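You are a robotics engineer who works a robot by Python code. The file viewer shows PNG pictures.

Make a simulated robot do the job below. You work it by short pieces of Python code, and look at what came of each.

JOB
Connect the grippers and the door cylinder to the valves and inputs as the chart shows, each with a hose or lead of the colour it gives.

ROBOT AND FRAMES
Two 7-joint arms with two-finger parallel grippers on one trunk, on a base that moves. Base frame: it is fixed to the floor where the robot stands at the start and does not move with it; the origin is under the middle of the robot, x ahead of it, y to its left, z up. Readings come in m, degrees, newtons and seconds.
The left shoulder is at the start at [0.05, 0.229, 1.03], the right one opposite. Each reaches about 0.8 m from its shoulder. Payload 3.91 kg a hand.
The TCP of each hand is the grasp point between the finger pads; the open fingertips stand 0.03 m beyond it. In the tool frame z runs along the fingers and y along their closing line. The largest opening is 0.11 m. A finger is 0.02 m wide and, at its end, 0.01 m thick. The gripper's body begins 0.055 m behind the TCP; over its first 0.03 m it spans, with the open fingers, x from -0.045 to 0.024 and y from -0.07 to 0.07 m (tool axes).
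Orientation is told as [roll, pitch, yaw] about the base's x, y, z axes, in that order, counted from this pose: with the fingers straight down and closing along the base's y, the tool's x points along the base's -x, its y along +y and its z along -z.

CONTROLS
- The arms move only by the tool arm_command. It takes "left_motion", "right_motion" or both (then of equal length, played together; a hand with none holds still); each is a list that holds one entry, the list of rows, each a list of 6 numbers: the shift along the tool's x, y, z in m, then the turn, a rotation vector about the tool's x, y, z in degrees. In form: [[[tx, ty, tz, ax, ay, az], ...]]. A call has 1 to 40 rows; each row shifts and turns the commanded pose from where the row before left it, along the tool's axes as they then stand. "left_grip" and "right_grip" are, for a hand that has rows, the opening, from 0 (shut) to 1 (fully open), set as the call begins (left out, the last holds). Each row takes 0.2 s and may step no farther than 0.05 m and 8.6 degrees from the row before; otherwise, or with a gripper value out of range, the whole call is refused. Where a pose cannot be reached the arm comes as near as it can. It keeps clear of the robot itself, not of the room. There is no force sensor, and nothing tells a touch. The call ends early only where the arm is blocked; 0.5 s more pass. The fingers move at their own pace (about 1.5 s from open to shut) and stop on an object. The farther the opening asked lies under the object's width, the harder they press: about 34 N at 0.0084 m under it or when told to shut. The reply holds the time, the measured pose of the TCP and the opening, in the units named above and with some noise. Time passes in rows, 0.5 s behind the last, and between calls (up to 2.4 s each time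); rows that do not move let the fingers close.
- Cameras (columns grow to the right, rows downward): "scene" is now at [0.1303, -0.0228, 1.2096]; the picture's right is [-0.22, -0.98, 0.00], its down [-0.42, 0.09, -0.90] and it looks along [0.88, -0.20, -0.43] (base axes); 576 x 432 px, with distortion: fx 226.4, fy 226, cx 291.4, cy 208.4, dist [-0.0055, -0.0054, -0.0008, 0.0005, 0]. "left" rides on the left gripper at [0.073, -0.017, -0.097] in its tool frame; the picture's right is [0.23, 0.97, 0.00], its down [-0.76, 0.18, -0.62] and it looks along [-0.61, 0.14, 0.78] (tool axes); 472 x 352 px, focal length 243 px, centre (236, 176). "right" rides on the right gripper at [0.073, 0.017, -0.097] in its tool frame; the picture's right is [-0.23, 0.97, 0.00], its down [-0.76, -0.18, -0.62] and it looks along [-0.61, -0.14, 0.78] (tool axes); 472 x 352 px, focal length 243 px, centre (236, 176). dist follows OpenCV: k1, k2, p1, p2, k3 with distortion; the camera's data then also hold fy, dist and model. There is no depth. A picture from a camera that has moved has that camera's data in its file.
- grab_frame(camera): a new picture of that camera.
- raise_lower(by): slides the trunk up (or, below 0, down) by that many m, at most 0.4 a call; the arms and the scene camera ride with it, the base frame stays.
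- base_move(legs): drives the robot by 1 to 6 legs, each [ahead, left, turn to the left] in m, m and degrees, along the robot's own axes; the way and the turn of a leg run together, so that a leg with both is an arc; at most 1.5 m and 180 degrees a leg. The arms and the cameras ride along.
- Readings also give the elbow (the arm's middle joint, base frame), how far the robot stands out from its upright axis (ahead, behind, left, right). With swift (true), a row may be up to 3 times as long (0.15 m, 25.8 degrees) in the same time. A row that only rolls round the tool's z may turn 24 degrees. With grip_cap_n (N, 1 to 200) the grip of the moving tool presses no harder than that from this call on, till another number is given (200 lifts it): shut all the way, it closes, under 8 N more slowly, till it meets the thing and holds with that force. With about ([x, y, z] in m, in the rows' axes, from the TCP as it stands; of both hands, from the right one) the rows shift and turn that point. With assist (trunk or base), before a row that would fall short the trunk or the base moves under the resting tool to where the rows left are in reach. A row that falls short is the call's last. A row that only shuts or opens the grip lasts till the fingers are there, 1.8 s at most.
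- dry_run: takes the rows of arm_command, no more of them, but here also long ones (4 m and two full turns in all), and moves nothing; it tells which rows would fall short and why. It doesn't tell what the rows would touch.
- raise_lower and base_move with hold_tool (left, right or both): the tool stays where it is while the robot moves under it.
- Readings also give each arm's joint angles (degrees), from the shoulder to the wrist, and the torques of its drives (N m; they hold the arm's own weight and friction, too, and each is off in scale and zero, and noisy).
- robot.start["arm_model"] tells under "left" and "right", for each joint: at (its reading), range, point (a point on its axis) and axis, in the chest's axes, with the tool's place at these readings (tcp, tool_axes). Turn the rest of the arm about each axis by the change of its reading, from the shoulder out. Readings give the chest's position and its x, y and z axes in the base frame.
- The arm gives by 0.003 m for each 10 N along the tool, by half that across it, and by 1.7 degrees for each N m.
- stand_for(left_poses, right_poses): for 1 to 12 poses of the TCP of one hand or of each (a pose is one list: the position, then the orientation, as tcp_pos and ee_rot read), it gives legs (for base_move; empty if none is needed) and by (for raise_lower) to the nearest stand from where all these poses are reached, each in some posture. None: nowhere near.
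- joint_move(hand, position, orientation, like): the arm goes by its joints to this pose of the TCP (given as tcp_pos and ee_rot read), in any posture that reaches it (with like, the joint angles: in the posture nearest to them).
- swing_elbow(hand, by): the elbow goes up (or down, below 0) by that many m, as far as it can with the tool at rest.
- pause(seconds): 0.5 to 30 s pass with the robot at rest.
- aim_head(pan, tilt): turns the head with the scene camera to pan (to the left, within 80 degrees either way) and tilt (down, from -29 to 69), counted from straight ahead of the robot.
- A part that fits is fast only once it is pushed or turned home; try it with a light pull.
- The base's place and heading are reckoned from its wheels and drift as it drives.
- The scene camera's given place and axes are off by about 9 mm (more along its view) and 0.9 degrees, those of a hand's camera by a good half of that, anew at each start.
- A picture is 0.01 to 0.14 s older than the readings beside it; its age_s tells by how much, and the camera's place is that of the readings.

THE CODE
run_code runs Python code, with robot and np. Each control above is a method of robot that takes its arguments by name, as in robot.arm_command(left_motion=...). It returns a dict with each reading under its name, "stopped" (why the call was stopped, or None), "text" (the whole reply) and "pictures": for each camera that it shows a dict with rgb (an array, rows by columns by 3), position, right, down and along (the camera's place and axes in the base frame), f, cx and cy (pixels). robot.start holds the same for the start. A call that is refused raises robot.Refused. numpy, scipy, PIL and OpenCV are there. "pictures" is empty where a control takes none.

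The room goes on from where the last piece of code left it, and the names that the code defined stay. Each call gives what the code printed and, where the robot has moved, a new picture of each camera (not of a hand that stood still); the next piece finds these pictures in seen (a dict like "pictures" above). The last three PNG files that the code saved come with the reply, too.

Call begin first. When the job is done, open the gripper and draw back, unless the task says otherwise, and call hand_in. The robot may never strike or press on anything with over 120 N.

Request:
begin()

```text
The code runs in /workdir/runs/start0.
clock: 0.0
left_tcp_pos: [0.3445, 0.0798, 1.1785]
left_ee_rot: [0.1, 0.0, 0.0]
left_gripper_width: 0.1098
left_joint angles: [132.4, 23.3, -80.5, 86.1, 130.9, -115.2, 75.9]
left_joint torques: [10.27, 0.22, 4.27, -3.53, 0.03, -0.02, -0.02]
left_elbow: [0.2632, 0.3333, 1.2274]
right_tcp_pos: [0.3869, -0.2456, 1.1531]
right_ee_rot: [0.1, 0.0, -0.1]
right_gripper_width: 0.1099
right_joint angles: [-17.1, 143.7, 44.0, 89.7, -38.4, 100.7, -145.5]
right_joint torques: [8.08, 4.2, 2.84, -4.12, -0.1, 0.09, 0.14]
right_elbow: [0.141, -0.4004, 1.2732]
trunk travel left (down, up): [-0.25, 0.253]
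robot x, y, heading: [0.0011, 0.0019, -0.1]
stands out: [0.434, 0.295, 0.399, 0.476]
chest position: [-0.0002, -0.0003, 1.0293]
chest axes: [[1.0, 0.0, 0.0], [0.0, 1.0, 0.0], [0.0, 0.0, 1.0]]
head pan, tilt: [-12.7, 25.5]
at 0 s; pictures: scene, right, left
```

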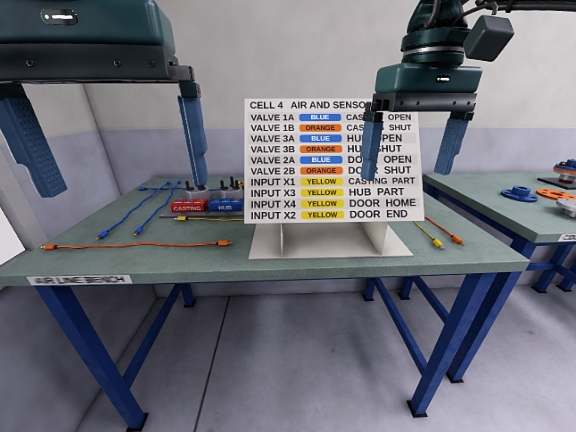

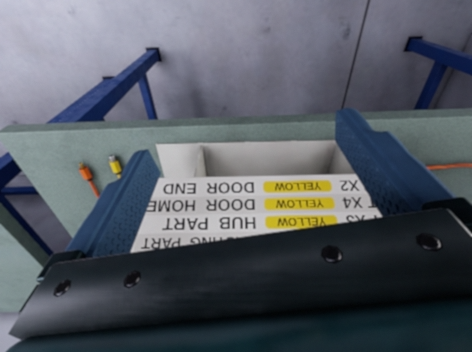

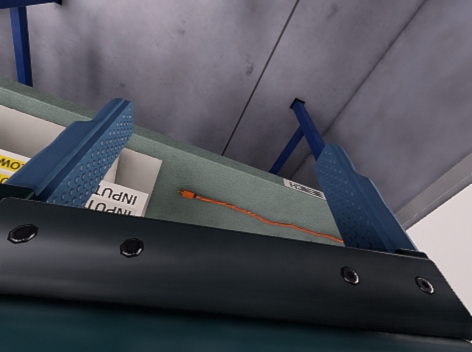

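```python
import cv2, json
from PIL import Image
print({k:v for k,v in robot.start.items() if k not in ('pictures','text')})
for k,p in robot.start['pictures'].items():
    print(k,{a:b for a,b in p.items() if a!='rgb'})
def save(name,rgb,box=None,s=2):
    im=Image.fromarray(np.asarray(rgb).astype(np.uint8))
    if box is not None: im=im.crop(box)
    im=im.resize((int(im.width*s),int(im.height*s)),Image.BICUBIC)
    im.save(name)
save('a.png',robot.start['pictures']['scene']['rgb'],(0,80,576,300),2.5)
```

```text
{'stopped': None, 'clock': 0.0, 'left_tcp_pos': [0.3445, 0.0798, 1.1785], 'left_ee_rot': [0.1, 0.0, 0.0], 'left_gripper_width': 0.1098, 'left_joint angles': [132.4, 23.3, -80.5, 86.1, 130.9, -115.2, 75.9], 'left_joint torques': [10.27, 0.22, 4.27, -3.53, 0.03, -0.02, -0.02], 'left_elbow': [0.2632, 0.3333, 1.2274], 'right_tcp_pos': [0.3869, -0.2456, 1.1531], 'right_ee_rot': [0.1, 0.0, -0.1], 'right_gripper_width': 0.1099, 'right_joint angles': [-17.1, 143.7, 44.0, 89.7, -38.4, 100.7, -145.5], 'right_joint torques': [8.08, 4.2, 2.84, -4.12, -0.1, 0.09, 0.14], 'right_elbow': [0.141, -0.4004, 1.2732], 'trunk travel left (down, up)': [-0.25, 0.253], 'robot x, y, heading': [0.0011, 0.0019, -0.1], 'stands out': [0.434, 0.295, 0.399, 0.476], 'chest position': [-0.0002, -0.0003, 1.0293], 'chest axes': [[1.0, 0.0, 0.0], [0.0, 1.0, 0.0], [0.0, 0.0, 1.0]], 'head pan, tilt': [-12.7, 25.5], 'arm_model': {'left': {'at': [132.39, 23.28, -80.48, 86.15, 130.88, -115.17, 75.91], 'range': [[-66.0, 170.0], [-23.0, 147.0], [-147.0, 147.0], [2.0, 144.0], [-164.0, 164.0], [-115.0, 115.0], [-172.0, 172.0]], 'point': [[0.05, 0.1646, 0.0], [0.05, 0.229, 0.0], [0.1131, 0.2658, 0.0576], [0.2638, 0.3334, 0.1997], [0.2984, 0.2583, 0.2524], [0.3436, 0.0793, 0.3392], [0.3436, 0.0793, 0.2842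]], 'axis': [[0.0, -1.0, 0.0], [-0.6742, 0.0, 0.7385], [-0.6784, -0.3953, -0.6193], [0.7132, -0.1519, -0.6843], [-0.2216, 0.8773, -0.4258], [-0.9696, -0.2448, 0.0003], [0.0001, 0.0006, 1.0]], 'slides': [False, False, False, False, False, False, False], 'tcp': [0.3436, 0.0792, 0.1492], 'tool_axes': [[-1.0, -0.0015, 0.0001], [-0.0015, 1.0, -0.0006], [-0.0001, -0.0006, -1.0]]}, 'right': {'at': [-17.07, 143.74, 44.0, 89.7, -38.41, 100.69, -145.46], 'range': [[-66.0, 170.0], [-23.0, 147.0], [-147.0, 147.0], [2.0, 144.0], [-164.0, 164.0], [-115.0, 115.0], [-172.0, 172.0]], 'point': [[0.05, -0.1646, 0.0], [0.05, -0.229, 0.0], [0.072, -0.284, 0.0717], [0.1395, -0.4012, 0.2426], [0.2219, -0.3596, 0.2758], [0.387, -0.2459, 0.3137], [0.387, -0.2459, 0.2587]], 'axis': [[0.0, -1.0, 0.0], [-0.956, 0.0, 0.2935], [0.2367, -0.5915, 0.7708], [-0.5392, 0.58, 0.6106], [0.8094, 0.5571, 0.1857], [-0.567, 0.8237, 0.0001], [0.0, 0.0002, -1.0]], 'slides': [False, False, False, False, False, False, False], 'tcp': [0.387, -0.2459, 0.1237], 'tool_axes': [[-1.0, 0.0, 0.0], [0.0, 1.0, 0.0002], [0.0, 0.0002, -1.0]]}}}
scene {'position': array([ 0.1303, -0.0228,  1.2096]), 'right': array([-0.2201, -0.9755,  0.    ]), 'down': array([-0.4201,  0.0948, -0.9025]), 'along': array([ 0.8804, -0.1986, -0.4307]), 'f': 226.4, 'cx': 291.4, 'cy': 208.4, 'fy': 226.0, 'dist': array([-0.0055, -0.0054, -0.0008,  0.0005,  0.    ]), 'model': 'radial', 'age_s': 0.051}
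right {'position': array([ 0.3147, -0.2289,  1.2519]), 'right': array([ 0.226 ,  0.9742, -0.0016]), 'down': array([ 0.7629, -0.176 ,  0.6221]), 'along': array([ 0.6057, -0.1418, -0.783 ]), 'f': 242.9, 'cx': 236.0, 'cy': 176.0, 'age_s': 0.045}
left {'position': array([0.2704, 0.0608, 1.2763]), 'right': array([-0.2302,  0.9731, -0.0013]), 'down': array([0.76  , 0.1807, 0.6243]), 'along': array([ 0.6078,  0.1427, -0.7812]), 'f': 242.9, 'cx': 236.0, 'cy': 176.0, 'age_s': 0.026}
at 0 s; pictures: a.png
```

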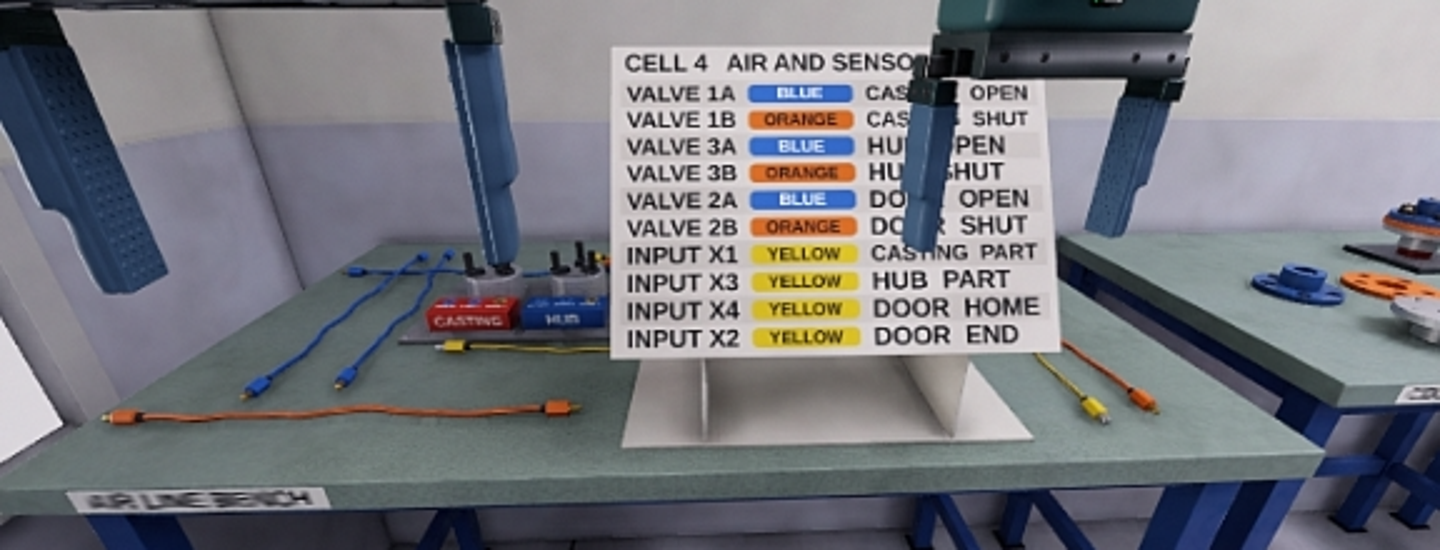

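```python
from scipy.spatial.transform import Rotation as Rot
np.set_printoptions(precision=4,suppress=True,linewidth=150)
R0=np.diag([-1.,1,-1])
def rpy2R(e): return Rot.from_euler('xyz',e,degrees=True).as_matrix()@R0
def R2rpy(R): return Rot.from_matrix(R@R0.T).as_euler('xyz',degrees=True)
S={}
def upd(r):
    for k,v in r.items():
        if k not in('pictures','text'): S[k]=v
    return r
upd(robot.start)
def show(r=None):
    for k in ['clock','stopped','left_tcp_pos','left_ee_rot','left_gripper_width','left_joint angles','left_elbow','right_tcp_pos','right_ee_rot','right_gripper_width','right_joint angles','right_elbow','robot x, y, heading','chest position','head pan, tilt']:
        print(k,S.get(k))
r=upd(robot.raise_lower(by=0.25))
print(r['text'])
r=upd(robot.aim_head(pan=0,tilt=40))
print(r['text'])
r=robot.grab_frame(camera='scene')
print(r.keys())
save('a.png',r['pictures']['scene']['rgb'],None,2.5)
```

```text
clock: 3.5
left_tcp_pos: [0.3429, 0.0797, 1.4278]
left_ee_rot: [0.1, 0.0, 0.0]
left_gripper_width: 0.1098
left_joint angles: [132.5, 23.2, -80.5, 85.9, 130.9, -115.3, 75.9]
left_joint torques: [10.91, -0.14, 4.32, -3.83, 0.05, -0.12, -0.06]
left_elbow: [0.2623, 0.3344, 1.4773]
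right_tcp_pos: [0.387, -0.2451, 1.4038]
right_ee_rot: [0.1, 0.0, -0.1]
right_gripper_width: 0.1099
right_joint angles: [-17.1, 143.8, 44.1, 89.4, -38.4, 101.0, -145.5]
right_joint torques: [8.84, 4.68, 3.07, -4.46, -0.02, 0.11, 0.07]
right_elbow: [0.1415, -0.3991, 1.5201]
trunk travel left (down, up): [-0.5, 0.003]
robot x, y, heading: [0.0011, 0.0019, -0.1]
stands out: [0.435, 0.295, 0.398, 0.476]
chest position: [0.0004, -0.0005, 1.278]
chest axes: [[1.0, 0.0, -0.0002], [0.0, 1.0, 0.0], [0.0002, 0.0, 1.0]]
head pan, tilt: [-12.7, 25.5]
clock: 4.7
left_tcp_pos: [0.3441, 0.0779, 1.4295]
left_ee_rot: [0.1, 0.0, 0.0]
left_gripper_width: 0.1098
left_joint angles: [132.5, 23.1, -80.4, 85.8, 130.9, -115.4, 75.8]
left_joint torques: [10.24, 0.49, 4.12, -3.43, 0.03, -0.03, -0.07]
left_elbow: [0.2623, 0.3344, 1.4773]
right_tcp_pos: [0.3867, -0.245, 1.4042]
right_ee_rot: [0.1, 0.0, -0.1]
right_gripper_width: 0.1099
right_joint angles: [-17.1, 143.8, 44.1, 89.4, -38.4, 101.0, -145.5]
right_joint torques: [8.35, 3.36, 2.87, -4.21, -0.08, 0.08, 0.12]
right_elbow: [0.1415, -0.3991, 1.5201]
trunk travel left (down, up): [-0.5, 0.003]
robot x, y, heading: [0.0011, 0.0019, -0.1]
stands out: [0.434, 0.295, 0.398, 0.476]
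chest position: [0.0002, -0.0005, 1.2781]
chest axes: [[1.0, 0.0, 0.0], [0.0, 1.0, 0.0], [0.0, 0.0, 1.0]]
head pan, tilt: [0.0, 40.0]
dict_keys(['stopped', 'text', 'taken', 'pictures'])
at 5 s; pictures: scene, right, left, a.png
```

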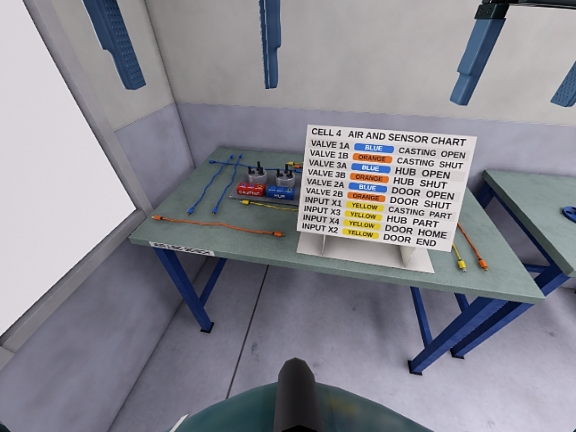

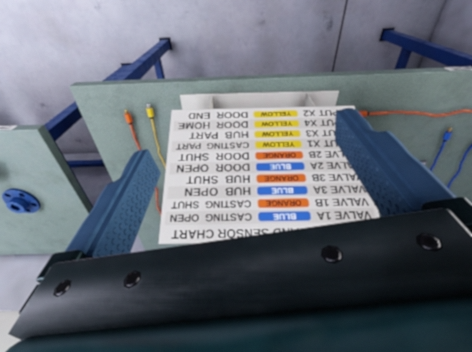

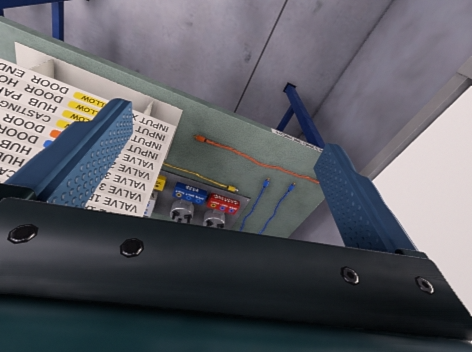

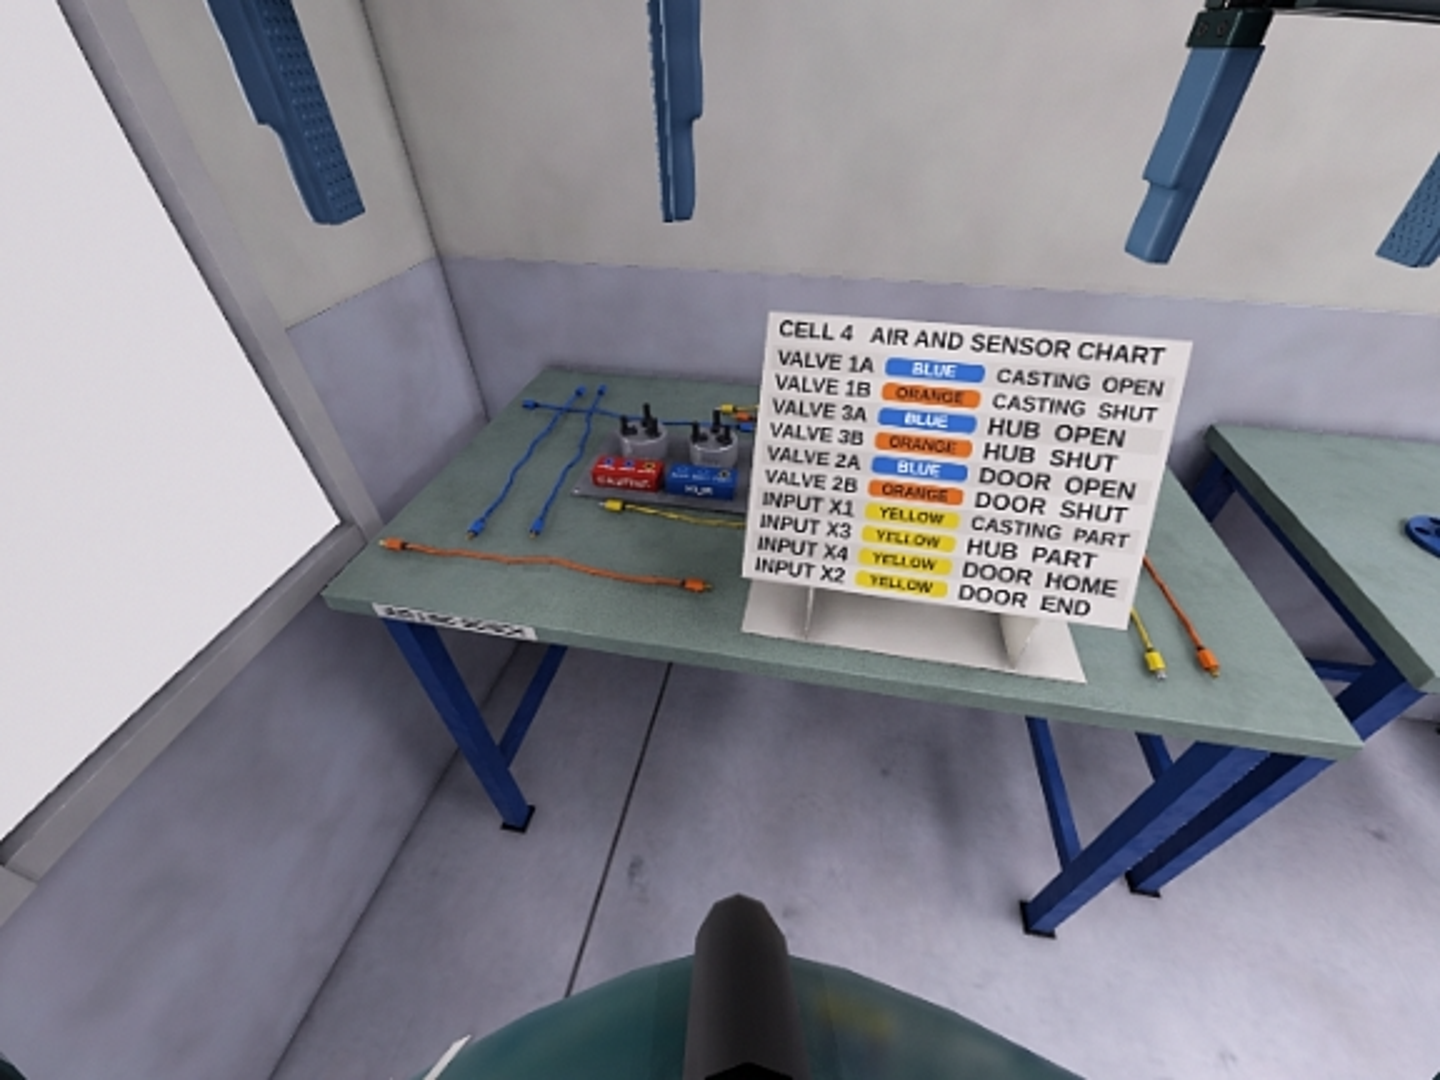

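```python
P0=robot.start['pictures']['scene']; P1=r['pictures']['scene']
def ray(p,u,v):
    fx=p['f']; fy=p.get('fy',fx)
    if 'dist' in p:
        K=np.array([[fx,0,p['cx']],[0,fy,p['cy']],[0,0,1]])
        x,y=cv2.undistortPoints(np.array([[[u,v]]],float),K,np.array(p['dist'])).ravel()
    else: x,y=(u-p['cx'])/fx,(v-p['cy'])/fy
    d=np.array(p['along'])+x*np.array(p['right'])+y*np.array(p['down'])
    return np.array(p['position']),d/np.linalg.norm(d)
def onz(p,u,v,z):
    o,d=ray(p,u,v); return o+d*(z-o[2])/d[2]
def tri(obs):
    A=np.zeros((3,3));b=np.zeros(3);rs=[]
    for p,u,v in obs:
        o,d=ray(p,u,v);M=np.eye(3)-np.outer(d,d);A+=M;b+=M@o;rs.append((o,M))
    X=np.linalg.solve(A,b)
    return X,np.array([np.linalg.norm(M@(X-o)) for o,M in rs])
def proj(p,X):
    X=np.asarray(X,float)-p['position']
    x=X@p['right']/(X@p['along']);y=X@p['down']/(X@p['along'])
    if 'dist' in p:
        k1,k2,p1,p2,k3=p['dist'];r2=x*x+y*y;c=1+k1*r2+k2*r2*r2
        x,y=x*c+2*p1*x*y+p2*(r2+2*x*x),y*c+p1*(r2+2*y*y)+2*p2*x*y
    return np.stack([p['cx']+p['f']*x,p['cy']+p.get('fy',p['f'])*y],-1)
def a0(u,v): return (P0,u/2.5,v/2.5+80)
def a1(u,v): return (P1,u/2.5,v/2.5)
for n,a,b in [('bench FR',(1325,452),(1362,745)),('bench BL',(382,241),(548,366)),('chart TL',(611,47),(770,312)),('chart BL',(611,359),(743,577)),('chart BR',(1060,351),(1128,629)),('base FL',(622,446),(741,631)),('base FR',(1032,438),(1086,682)),('orange L',(122,416),(394,545)),('orange R',(560,407),(695,585)),('casting',(468,321),(625,481)),('yellow',(1095,408),(1157,660))]:
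    print(n,*tri([a0(*a),a1(*b)]))
print(P1['position'])
```

```text
bench FR [ 0.4285 -0.6869  0.8585] [0.0003 0.0003]
bench BL [1.3731 0.424  0.8599] [0.0009 0.0009]
chart TL [ 0.7367 -0.0449  1.2135] [0.0002 0.0002]
chart BL [ 0.5865 -0.0172  0.9598] [0.0003 0.0003]
chart BR [ 0.5095 -0.423   0.9599] [0.0012 0.0012]
base FL [ 0.5859 -0.0176  0.8627] [0.0018 0.0018]
base FR [ 0.5109 -0.4201  0.8606] [0.0006 0.0006]
orange L [0.7479 0.4985 0.8636] [0.0018 0.0018]
orange R [0.6644 0.044  0.865 ] [0.0022 0.0022]
casting [0.8957 0.1735 0.8737] [0.0004 0.0004]
yellow [ 0.541  -0.5221  0.8612] [0.0001 0.0001]
[ 0.1241 -0.      1.4325]
at 5 s; pictures: none, as the robot has not moved
```

```python
r=upd(robot.base_move(legs=[[0,0,-10.4],[0.12,0.0,0]]))
print(r['text'])
print(list(r['pictures']))
r=upd(robot.aim_head(pan=0,tilt=69))
r=robot.grab_frame(camera='scene')
save('a.png',r['pictures']['scene']['rgb'],None,2)
r=upd(robot.aim_head(pan=0,tilt=35))
```

```text
clock: 7.0
left_tcp_pos: [0.4725, -0.0059, 1.4279]
left_ee_rot: [0.0, 0.2, -10.3]
left_gripper_width: 0.1098
left_joint angles: [132.5, 23.1, -80.4, 85.7, 130.9, -115.4, 75.8]
left_joint torques: [10.22, 0.77, 4.54, -3.71, 0.07, -0.02, -0.07]
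left_elbow: [0.4365, 0.2593, 1.4756]
right_tcp_pos: [0.4557, -0.3331, 1.4025]
right_ee_rot: [0.1, 0.1, -10.4]
right_gripper_width: 0.1099
right_joint angles: [-17.1, 143.8, 44.1, 89.4, -38.4, 101.0, -145.5]
right_joint torques: [8.09, 3.86, 2.88, -4.08, -0.06, 0.12, 0.12]
right_elbow: [0.1843, -0.4404, 1.5185]
trunk travel left (down, up): [-0.498, 0.005]
robot x, y, heading: [0.1188, -0.022, -10.3]
stands out: [0.436, 0.295, 0.398, 0.476]
chest position: [0.1197, -0.0219, 1.2782]
chest axes: [[0.9836, -0.1804, -0.001], [0.1804, 0.9836, 0.0], [0.001, -0.0002, 1.0]]
head pan, tilt: [0.0, 40.0]
[]
at 10 s; pictures: scene, right, left, a.png
```

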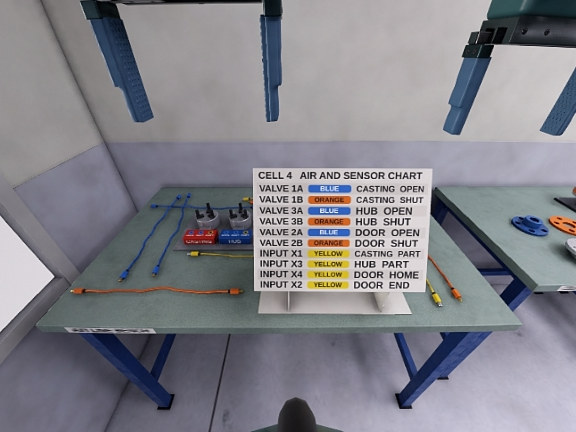

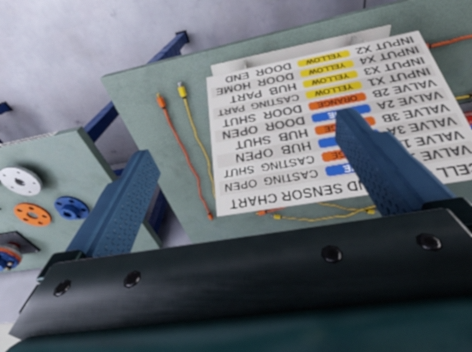

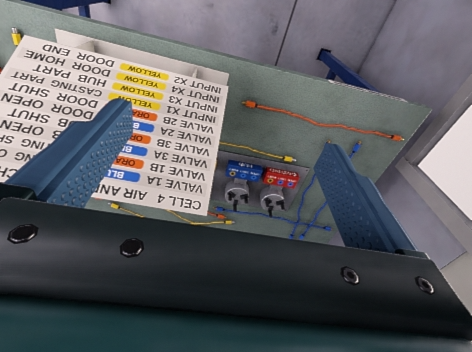

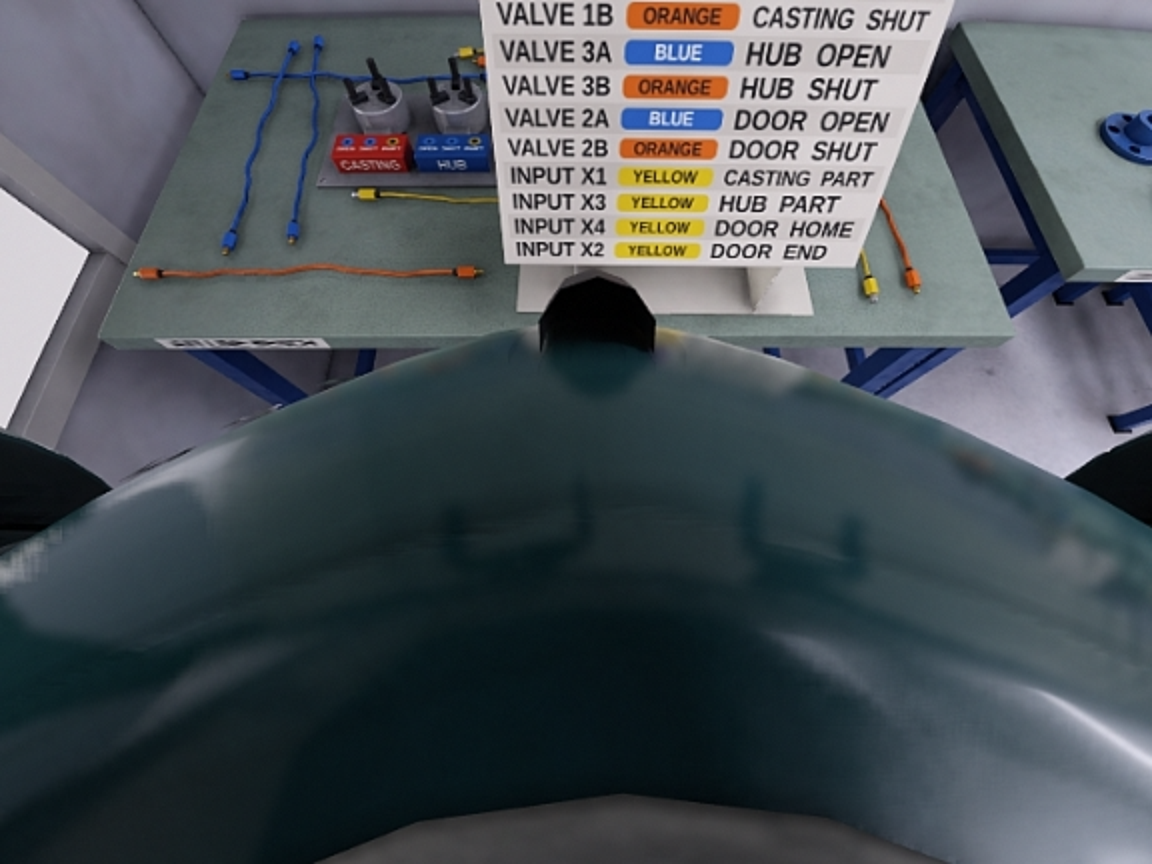

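```python
TH=np.radians(-10.4)
B=np.array([[np.cos(TH),-np.sin(TH),0],[np.sin(TH),np.cos(TH),0],[0,0,1]])  # bench->base
def b2w(p): return B@np.asarray(p,float)
def w2b(p): return B.T@np.asarray(p,float)
def Rx(a): return Rot.from_euler('x',a,degrees=True).as_matrix()
def Ry(a): return Rot.from_euler('y',a,degrees=True).as_matrix()
def Rz(a): return Rot.from_euler('z',a,degrees=True).as_matrix()
AM=robot.start['arm_model']
def fk(h,q,full=False):
    m=AM[h];R=np.eye(3);t=np.zeros(3);pts=[];axs=[]
    for i in range(7):
        p=np.array(m['point'][i]);a=np.array(m['axis'][i]);a=a/np.linalg.norm(a)
        pts.append(R@p+t);axs.append(R@a)
        Ri=Rot.from_rotvec(a*np.radians(q[i]-m['at'][i])).as_matrix()
        t=t+R@(p-Ri@p);R=R@Ri
    P=R@np.array(m['tcp'])+t;RR=R@np.array(m['tool_axes']).T
    return (P,RR,np.array(pts),np.array(axs)) if full else (P,RR)
def chest():  # in bench frame
    return w2b(S['chest position']),B.T@np.array(S['chest axes']).T
def pose(h): return w2b(S[h+'_tcp_pos']),B.T@rpy2R(S[h+'_ee_rot'])
for h in('left','right'):
    c,C=chest();P,R=fk(h,S[h+'_joint angles'])
    print(c+C@P,pose(h)[0]);print(C@R);print(pose(h)[1])
    P,R,pts,axs=fk(h,[0]*7,True);print(P,R,pts,axs,sep='\n')
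def camb(p):
    q=dict(p)
    for k in('position','right','down','along'): q[k]=w2b(p[k])
    return q
def rows_to(p0,R0_,p1,R1,step=0.04,ang=7.5,n=None):
    rv=Rot.from_matrix(R0_.T@R1).as_rotvec()
    N=max(1,int(np.ceil(np.linalg.norm(p1-p0)/step)),int(np.ceil(np.degrees(np.linalg.norm(rv))/ang)))
    if n: N=max(N,n)
    rows=[];R=R0_.copy();dR=Rot.from_rotvec(rv/N).as_matrix()
    for i in range(N):
        rows.append([float(x) for x in list(R.T@((p1-p0)/N))+list(np.degrees(rv/N))]);R=R@dR
    return rows
p,R=pose('left')
rows=rows_to(p,R,np.array([0.80,0.15,1.36]),Ry(15)@R0)
print(robot.dry_run(left_motion=[rows])['text'])
p,R=pose('right')
rows=rows_to(p,R,np.array([0.80,-0.2,1.36]),Ry(15)@R0)
print(robot.dry_run(right_motion=[rows])['text'])
```

```text
[0.465  0.0791 1.4293] [0.4644 0.0794 1.43  ]
[[-1.     -0.0017 -0.0001]
 [-0.0017  1.     -0.0012]
 [ 0.0001 -0.0012 -1.    ]]
[[-1.     -0.0017 -0.0017]
 [-0.0017  1.     -0.    ]
 [ 0.0017  0.     -1.    ]]
[ 0.0499  0.2291 -0.8   ]
[[-1.     -0.0001 -0.    ]
 [-0.0001  1.      0.0002]
 [ 0.      0.0002 -1.    ]]
[[ 0.05    0.1646  0.    ]
 [ 0.05    0.229   0.    ]
 [ 0.05    0.229  -0.093 ]
 [ 0.0701  0.2291 -0.31  ]
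 [ 0.05    0.2291 -0.406 ]
 [ 0.05    0.2291 -0.61  ]
 [ 0.0499  0.2291 -0.665 ]]
[[ 0.     -1.      0.    ]
 [ 1.      0.      0.0001]
 [-0.     -0.0001  1.    ]
 [-0.     -1.     -0.0001]
 [ 0.     -0.0001  1.    ]
 [ 0.     -1.     -0.0002]
 [ 0.     -0.0002  1.    ]]
[ 0.5084 -0.2463  1.4037] [ 0.5077 -0.246   1.4035]
[[-1.      0.0018 -0.    ]
 [ 0.0018  1.      0.0005]
 [ 0.      0.0005 -1.    ]]
[[-1.     -0.      0.    ]
 [ 0.      1.      0.0017]
 [ 0.      0.0017 -1.    ]]
[ 0.0501 -0.2291 -0.8001]
[[-1.      0.      0.0002]
 [ 0.      1.     -0.0002]
 [-0.0002 -0.0002 -1.    ]]
[[ 0.05   -0.1646  0.    ]
 [ 0.05   -0.229   0.    ]
 [ 0.05   -0.229  -0.093 ]
 [ 0.07   -0.229  -0.31  ]
 [ 0.05   -0.229  -0.4061]
 [ 0.05   -0.229  -0.6101]
 [ 0.05   -0.229  -0.6651]]
[[ 0.     -1.      0.    ]
 [-1.      0.     -0.0001]
 [ 0.0001  0.     -1.    ]
 [-0.     -1.     -0.    ]
 [ 0.0001 -0.0001 -1.    ]
 [ 0.     -1.      0.0001]
 [ 0.0002 -0.0002 -1.    ]]
left hand would fall short: row 6, 7, 8, 9 (row 6: joint 3, 6 at its end (1 is at the shoulder); short by 0.036 m and 2.0 degrees; no clear posture reaches the last pose from here; it does with the base 0.2 m ahead and 0.0 to the left; with assist the robot looks for a place from which the rows are in reach)
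right hand would fall short: row 3, 4, 5, 6, 7, 8 (row 3: joint 2, 6 at its end (1 is at the shoulder); short by 0.029 m and 2.0 degrees; no clear posture reaches the last pose from here; it does with the base 0.2 m ahead and 0.0 to the left; with assist the robot looks for a place from which the rows are in reach)
at 10 s; pictures: scene
```

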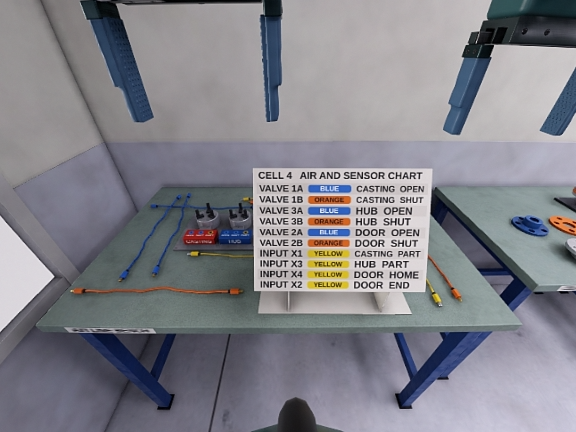

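```python
r=upd(robot.arm_command(right_motion=[[[0,0,0,0,0,20]]*9]))
print(r['text'])
PR1=camb(r['pictures']['right']) if 'right' in r['pictures'] else None
print(list(r['pictures']))
save('a.png',r['pictures']['right']['rgb'],None,2)
```

```text
clock: 11.9
left_tcp_pos: [0.4711, -0.0056, 1.43]
left_ee_rot: [0.0, 0.1, -10.3]
left_gripper_width: 0.1098
left_joint angles: [132.5, 23.1, -80.4, 85.7, 130.9, -115.4, 75.8]
left_joint torques: [10.29, 0.56, 4.27, -3.59, -0.02, 0.03, -0.04]
left_elbow: [0.4365, 0.2593, 1.4756]
right_tcp_pos: [0.4547, -0.3339, 1.4038]
right_ee_rot: [-0.3, -0.1, 169.5]
right_gripper_width: 0.1099
right_joint angles: [-17.3, 143.6, 44.5, 89.2, -38.4, 101.2, 34.7]
right_joint torques: [8.63, 4.41, 2.83, -4.11, -0.05, 0.0, 0.13]
right_elbow: [0.1831, -0.4423, 1.5179]
right joints allow a turn about the tool's z of: [140.0, -220.0]
trunk travel left (down, up): [-0.498, 0.005]
robot x, y, heading: [0.1192, -0.0221, -10.3]
stands out: [0.488, 0.295, 0.398, 0.476]
chest position: [0.1192, -0.0218, 1.2782]
chest axes: [[0.9836, -0.1804, 0.0], [0.1804, 0.9836, 0.0], [0.0, 0.0, 1.0]]
head pan, tilt: [0.0, 35.1]
[]
Traceback (most recent call last):
  File "code6", line 6, in <module>
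    save('a.png',r['pictures']['right']['rgb'],None,2)
                 ~~~~~~~~~~~~~^^^^^^^^^
KeyError: 'right'
at 12 s; pictures: scene, right
```

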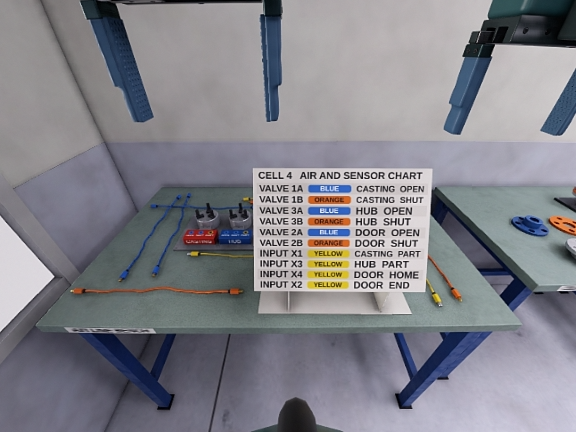

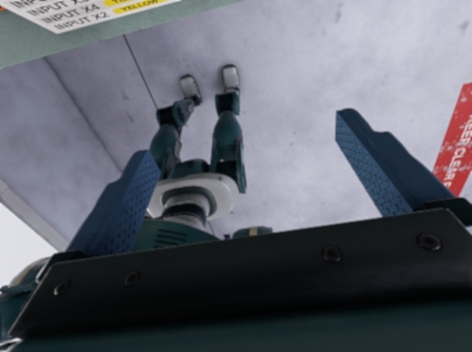

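```python
def grab(c):
    return camb(robot.grab_frame(camera=c)['pictures'][c])
PR1=grab('right')
def move(h,p1,R1=None,grip=None,step=0.04,ang=7.5,n=None,frm=None,**kw):
    p,R=pose(h) if frm is None else frm
    if R1 is None: R1=R
    rows=rows_to(p,R,np.asarray(p1,float),R1,step,ang,n)
    a={h+'_motion':[rows]}
    if grip is not None: a[h+'_grip']=grip
    r=upd(robot.arm_command(**a,**kw))
    pp,RR=pose(h)
    print(h,'at',pp,'err mm',np.round((pp-p1)*1000,1),'deg',np.round(np.degrees(Rot.from_matrix(R1.T@RR).magnitude()),1),'w',S[h+'_gripper_width'],'q',S[h+'_joint angles'],r['stopped'] or '')
    return r
p,R=pose('right')
r=move('right',p+[-0.03,-0.08,-0.05],Rz(-25)@Ry(30)@R)
print(r['text'])
PR2=grab('right')
save('a.png',PR1['rgb'][::-1,::-1],None,2);save('b.png',PR2['rgb'][::-1,::-1],None,2)
```

```text
right at [ 0.4759 -0.3261  1.3531] err mm [-1.6  0.3 -0.7] deg 0.4 w 0.1099 q [-21.6, 136.2, 29.4, 84.1, -26.6, 115.2, 47.0] 
clock: 13.6
left_tcp_pos: [0.471, -0.0054, 1.43]
left_ee_rot: [-0.1, 0.1, -10.3]
left_gripper_width: 0.1098
left_joint angles: [132.5, 23.2, -80.4, 85.8, 130.9, -115.4, 75.8]
left_joint torques: [10.79, -0.38, 4.21, -3.59, 0.02, -0.06, -0.05]
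left_elbow: [0.4382, 0.2599, 1.4787]
right_tcp_pos: [0.4092, -0.4066, 1.3531]
right_ee_rot: [-0.1, -29.7, 144.4]
right_gripper_width: 0.1099
right_joint angles: [-21.6, 136.2, 29.4, 84.1, -26.6, 115.2, 47.0]
right_joint torques: [8.95, 7.3, 3.65, -3.64, 0.33, 0.45, 0.1]
right_elbow: [0.1878, -0.4804, 1.4865]
right joints allow a turn about the tool's z of: [130.0, -220.0]
trunk travel left (down, up): [-0.498, 0.005]
robot x, y, heading: [0.1192, -0.0221, -10.3]
stands out: [0.495, 0.295, 0.398, 0.507]
chest position: [0.1187, -0.0207, 1.2784]
chest axes: [[0.9836, -0.1804, 0.0001], [0.1804, 0.9836, -0.0001], [-0.0001, 0.0002, 1.0]]
head pan, tilt: [0.0, 35.1]
at 14 s; pictures: scene, right, a.png, b.png
```

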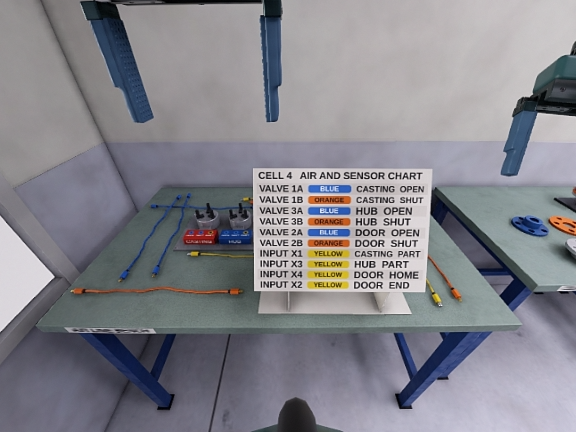

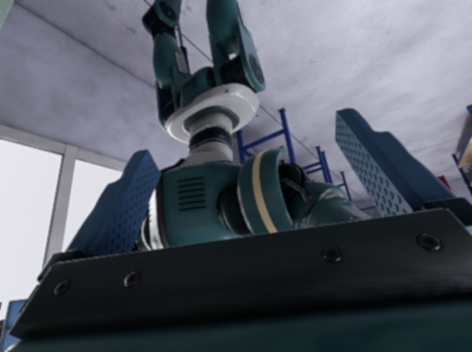

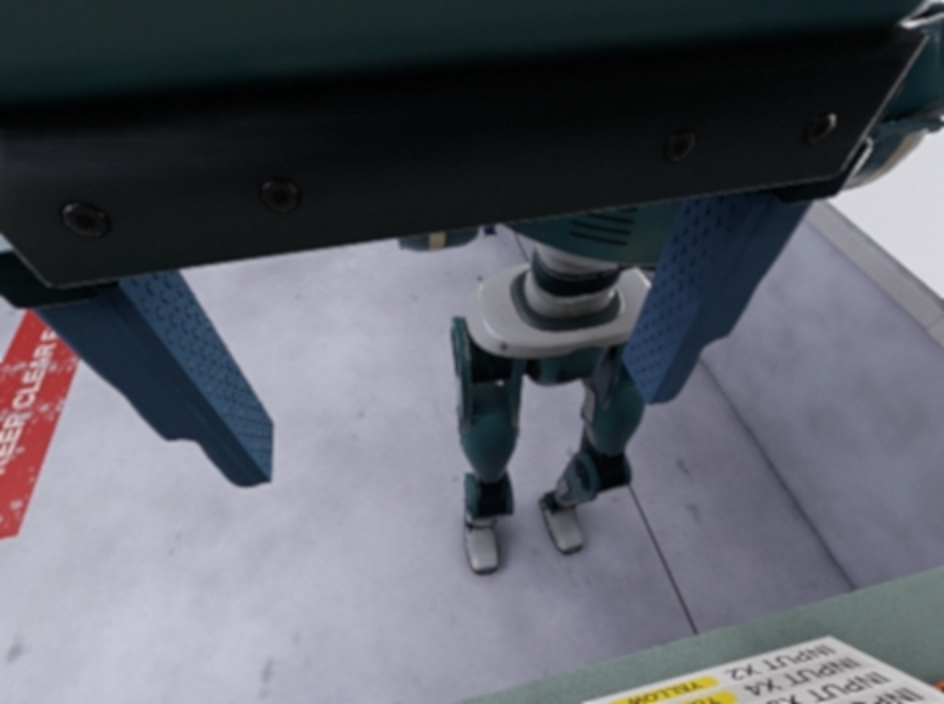

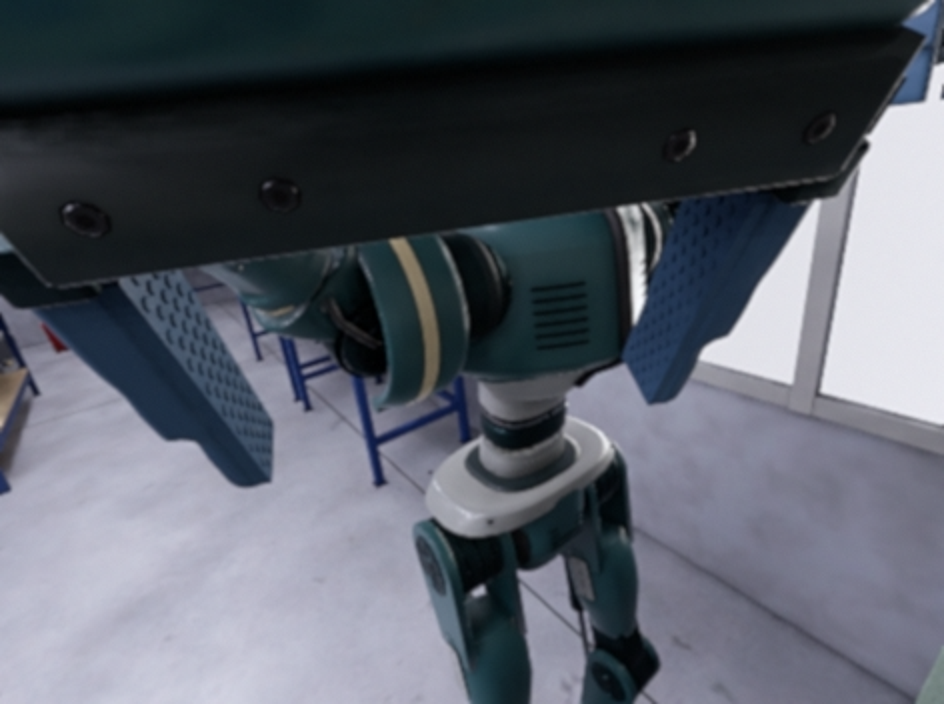

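```python
def fl(p,x,y,s=2): return (p,471.5-x/s,351.5-y/s)
print('rivet',tri([fl(PR1,503,349),fl(PR2,490,522)]))
print('chest',chest()[0])
for nm,xy in [('plate front',(570,496)),('pelvis',(570,530)),('chest front',(650,240)),('knee',(655,665))]:
    o,d=ray(*fl(PR2,*xy)); print(nm,o+d*(0-o[1])/d[1],o+d*(0.12-o[1])/d[1])
r=move('right',[0.5,-0.246,1.40],Rz(180)@R0)
r=upd(robot.arm_command(right_motion=[[[0,0,0,0,0,-20]]*9]))
r=upd(robot.base_move(legs=[[0.17,0.0,0]]))
show()
PL=grab('left');PR=grab('right')
save('a.png',PL['rgb'][::-1,::-1],None,2.5);save('b.png',PR['rgb'][::-1,::-1],None,2.5)
```

```text
rivet (array([ 0.1737, -0.1223,  0.9724]), array([0.0021, 0.0021]))
chest [0.1205 0.0011 1.2784]
plate front [0.1906 0.     0.9536] [0.0731 0.12   0.8153]
pelvis [0.1877 0.     0.8921] [0.0693 0.12   0.7348]
chest front [ 0.3045 -0.      1.3089] [0.222  0.12   1.2803]
knee [0.3287 0.     0.763 ] [0.2537 0.12   0.5658]
right at [ 0.5019 -0.2457  1.401 ] err mm [1.9 0.3 1. ] deg 0.2 w 0.1099 q [-17.3, 142.3, 45.8, 91.0, -39.1, 101.5, 36.1] 
clock 19.5
stopped None
left_tcp_pos [0.6401, -0.0369, 1.4291]
left_ee_rot [0.0, 0.0, -10.1]
left_gripper_width 0.1098
left_joint angles [132.5, 23.1, -80.4, 85.8, 130.9, -115.4, 75.8]
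left_elbow [0.6067, 0.227, 1.4759]
right_tcp_pos [0.62, -0.3632, 1.4012]
right_ee_rot [-0.2, 0.2, -9.9]
right_gripper_width 0.1099
right_joint angles [-31.1, 135.5, 67.5, 91.0, -48.9, 110.4, -134.6]
right_elbow [0.3854, -0.5128, 1.4773]
robot x, y, heading [0.2839, -0.0536, -10.2]
chest position [0.2875, -0.0534, 1.2779]
head pan, tilt [0.0, 35.1]
at 20 s; pictures: scene, right, left, a.png, b.png
```

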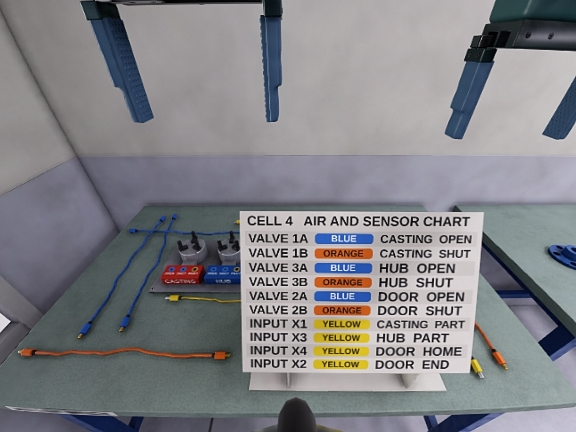

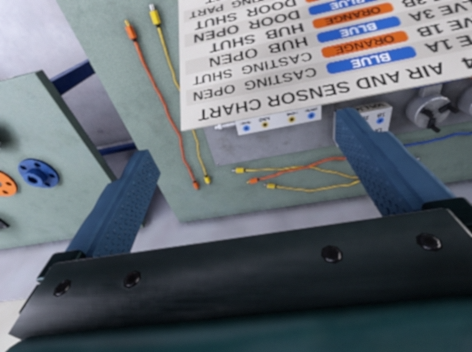

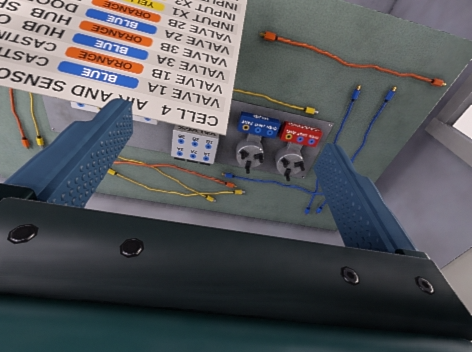

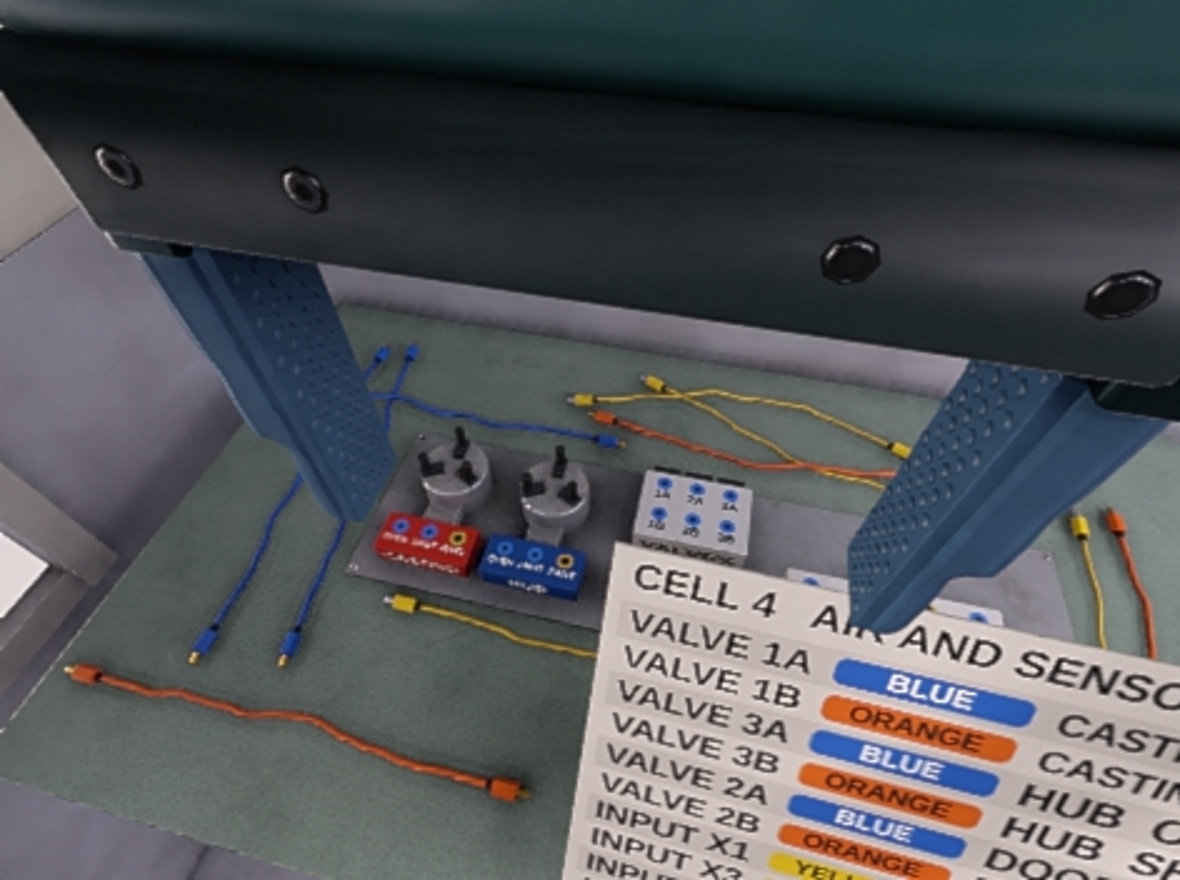

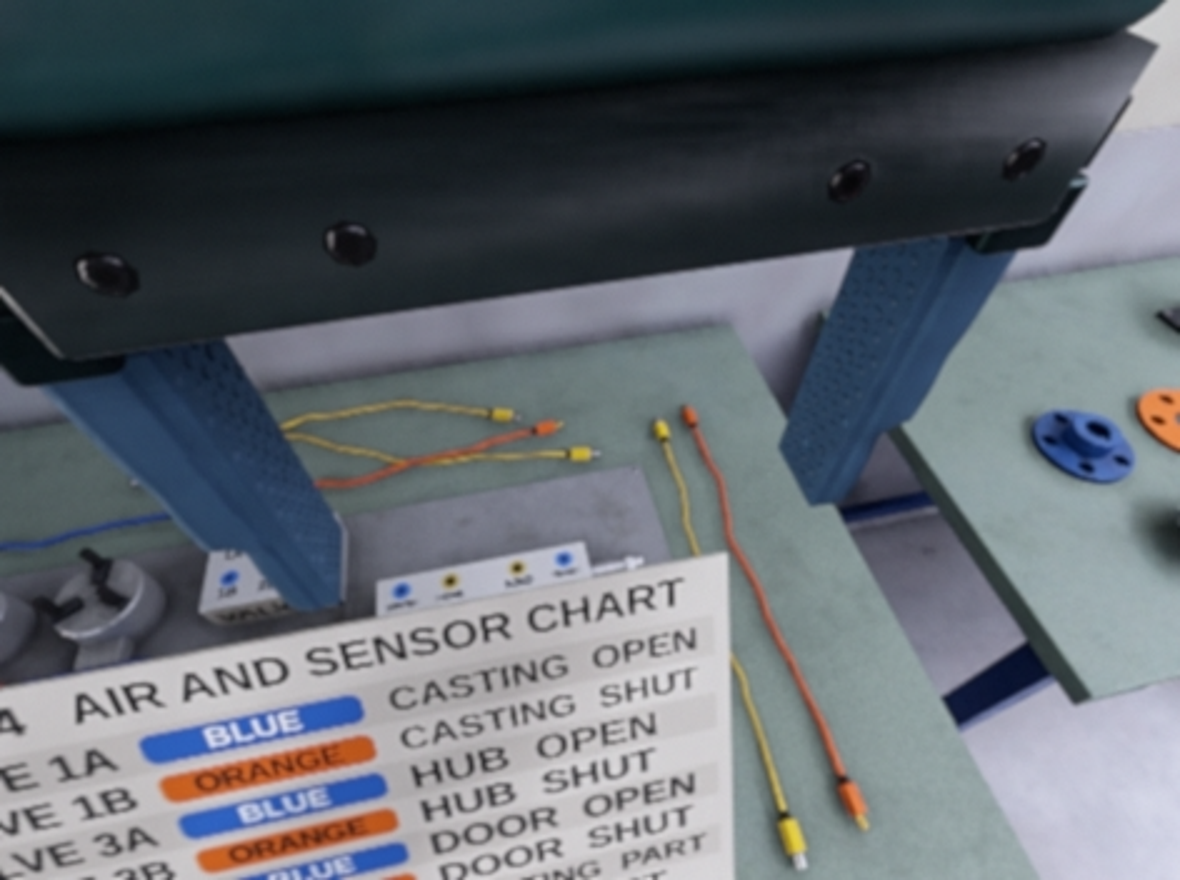

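```python
LIM={h:np.array(AM[h]['range']) for h in AM}
Z={}
for h in AM:
    P,R,pts,axs=fk(h,[0]*7,True);Z[h]=(P,R,pts,axs)
def rod(a,t):
    K=np.array([[0,-a[2],a[1]],[a[2],0,-a[0]],[-a[1],a[0],0]]);return np.eye(3)+np.sin(t)*K+(1-np.cos(t))*K@K
def fk0(h,q):
    P0_,R0_,pts0,axs0=Z[h];R=np.eye(3);t=np.zeros(3);pts=np.zeros((7,3));axs=np.zeros((7,3))
    for i in range(7):
        pts[i]=R@pts0[i]+t;axs[i]=R@axs0[i]
        Ri=rod(axs0[i],np.radians(q[i]));t=t+R@(pts0[i]-Ri@pts0[i]);R=R@Ri
    return R@P0_+t,R@R0_,pts,axs
def ik_all(h,p,R,ch=None,nsw=72):
    """all postures (sampled by elbow swivel) -> list of (q, elbow, wrist) in bench frame"""
    c,C=ch if ch is not None else chest()
    pc=C.T@(p-c);Rc=C.T@R
    sg=1 if h=='left' else -1
    sh=np.array([0.05,0.229*sg,0]);w=pc-0.19*Rc[:,2];d=w-sh;D=np.linalg.norm(d)
    l1=np.hypot(0.31,0.02);l2=np.hypot(0.30,0.02)
    if D>l1+l2-1e-4: return []
    ce=(D*D-l1*l1-l2*l2)/(2*l1*l2);be=np.arccos(np.clip(ce,-1,1))
    out=[]
    for s4 in(1,-1):
        q4=s4*be-(np.arctan2(0.02,0.31)+np.arctan2(0.02,0.30))*(-1)
        if not(LIM[h][3,0]<=np.degrees(q4)<=LIM[h][3,1]): continue
        R4=rod(np.array([0,-1.,0]),q4);e0=np.array([0.02,0,-0.31]);w0=e0+R4@np.array([-0.02,0,-0.30])
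        n=d/D;a=w0/np.linalg.norm(w0);ax=np.cross(a,n);Ra=rod(ax/np.linalg.norm(ax),np.arctan2(np.linalg.norm(ax),a@n))
        sw=np.linspace(0,2*np.pi,nsw,endpoint=False)
        Rs=Rot.from_rotvec(np.outer(sw,n))*Rot.from_matrix(Ra)
        Ms=Rs.as_matrix();E=Rs.as_euler('YXZ')
        Rw=np.transpose(Ms@R4,(0,2,1))@Rc@R0.T
        Wv=Rot.from_matrix(Rw).as_euler('ZYZ')
        for i in range(nsw):
            for (a1,a2,a3) in (E[i],(E[i,0]+np.pi,np.pi-E[i,1],E[i,2]+np.pi)):
                for (b1,b2,b3) in (Wv[i],(Wv[i,0]+np.pi,-Wv[i,1],Wv[i,2]+np.pi)):
                    q=np.degrees([-a1,a2*sg,a3*sg,q4,b1*sg,-b2,b3*sg]);q=(q+180)%360-180
                    if np.all(q>=LIM[h][:,0]) and np.all(q<=LIM[h][:,1]):
                        out.append((q,c+C@(sh+Ms[i]@e0),c+C@w))
    return out
import warnings;warnings.filterwarnings('ignore')
for h in AM:
    print(Z[h][3])
    p,R=pose(h);sol=ik_all(h,p,R);print(len(sol))
    q0=np.array(S[h+'_joint angles'])
    if sol:
        b=min(sol,key=lambda s:np.abs(s[0]-q0).max());print(b,q0,w2b(S[h+'_elbow']))
        c,C=chest();P,RR,_,_=fk0(h,b[0]);print(c+C@P-p,np.degrees(Rot.from_matrix(R.T@C@RR).magnitude()))
```

```text
[[ 0.     -1.      0.    ]
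 [ 1.      0.      0.0001]
 [-0.     -0.0001  1.    ]
 [-0.     -1.     -0.0001]
 [ 0.     -0.0001  1.    ]
 [ 0.     -1.     -0.0002]
 [ 0.     -0.0002  1.    ]]
22
(array([ 134.9351,   23.3255,  -83.9234,   85.5922,  132.6021, -113.7008,   74.0706]), array([0.5469, 0.3337, 1.4861]), array([0.6362, 0.0793, 1.6191])) [ 132.5   23.1  -80.4   85.8  130.9 -115.4   75.8] [0.5558 0.3328 1.4759]
[ 0. -0.  0.] 0.015416915480147748
[[ 0.     -1.      0.    ]
 [-1.      0.     -0.0001]
 [ 0.0001  0.     -1.    ]
 [-0.     -1.     -0.    ]
 [ 0.0001 -0.0001 -1.    ]
 [ 0.     -1.      0.0001]
 [ 0.0002 -0.0002 -1.    ]]
28
(array([ -30.2424,  136.0176,   66.0556,   90.6502,  -48.353 ,  109.9833, -135.341 ]), array([ 0.4694, -0.4312,  1.4776]), array([ 0.676 , -0.2446,  1.5912])) [ -31.1  135.5   67.5   91.   -48.9  110.4 -134.6] [ 0.4716 -0.4348  1.4773]
[-0.      0.      0.0001] 0.003573434621376836
at 20 s; pictures: none, as the robot has not moved
```

```python
def dry(h,p1,R1=None,frm=None):
    p,R=pose(h) if frm is None else frm
    if R1 is None: R1=R
    rows=rows_to(p,R,np.asarray(p1,float),R1)
    return robot.dry_run(**{h+'_motion':[rows]})['text']
def margin(h,q): return np.min(np.minimum(q-LIM[h][:,0],LIM[h][:,1]-q))
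for h,p1,R1 in [('left',[0.80,0.08,1.30],R0),('left',[0.84,0.05,1.30],Ry(-5)@R0),('right',[0.82,-0.2,1.30],R0)]:
    print(dry(h,p1,R1))
    sol=ik_all(h,np.array(p1),R1)
    for s in sorted(sol,key=lambda s:-margin(h,s[0]))[:3]: print(np.round(s[0]),s[1])
```

```text
every row is in reach
[ 132.   13. -120.   69.  -46.   90. -135.] [0.5765 0.2806 1.4745]
[ 132.   13. -120.   69.  134.  -90.   45.] [0.5765 0.2806 1.4745]
[ 129.   14. -115.   69.  -50.   92. -133.] [0.5832 0.2867 1.4644]
every row is in reach
[ 128.    5. -121.   57.  -48.   89. -138.] [0.5914 0.2394 1.4623]
[ 128.    5. -121.   57.  132.  -89.   42.] [0.5914 0.2394 1.4623]
[ 126.    6. -116.   57.  -52.   91. -137.] [0.597  0.2446 1.4542]
right hand would fall short: row 5 (row 5: joint 1, 2 at its end (1 is at the shoulder); short by 0.018 m and 0.0 degrees; another posture of the arm reaches the last pose; with assist the robot looks for a place from which the rows are in reach)
[ 131.   27. -121.   70.  127.  -94.   34.] [ 0.5645 -0.3549  1.4561]
[ 131.   27. -121.   70.  -53.   94. -146.] [ 0.5645 -0.3549  1.4561]
[ 134.   26. -126.   70.  131.  -92.   32.] [ 0.5593 -0.348   1.4669]
at 20 s; pictures: scene
```

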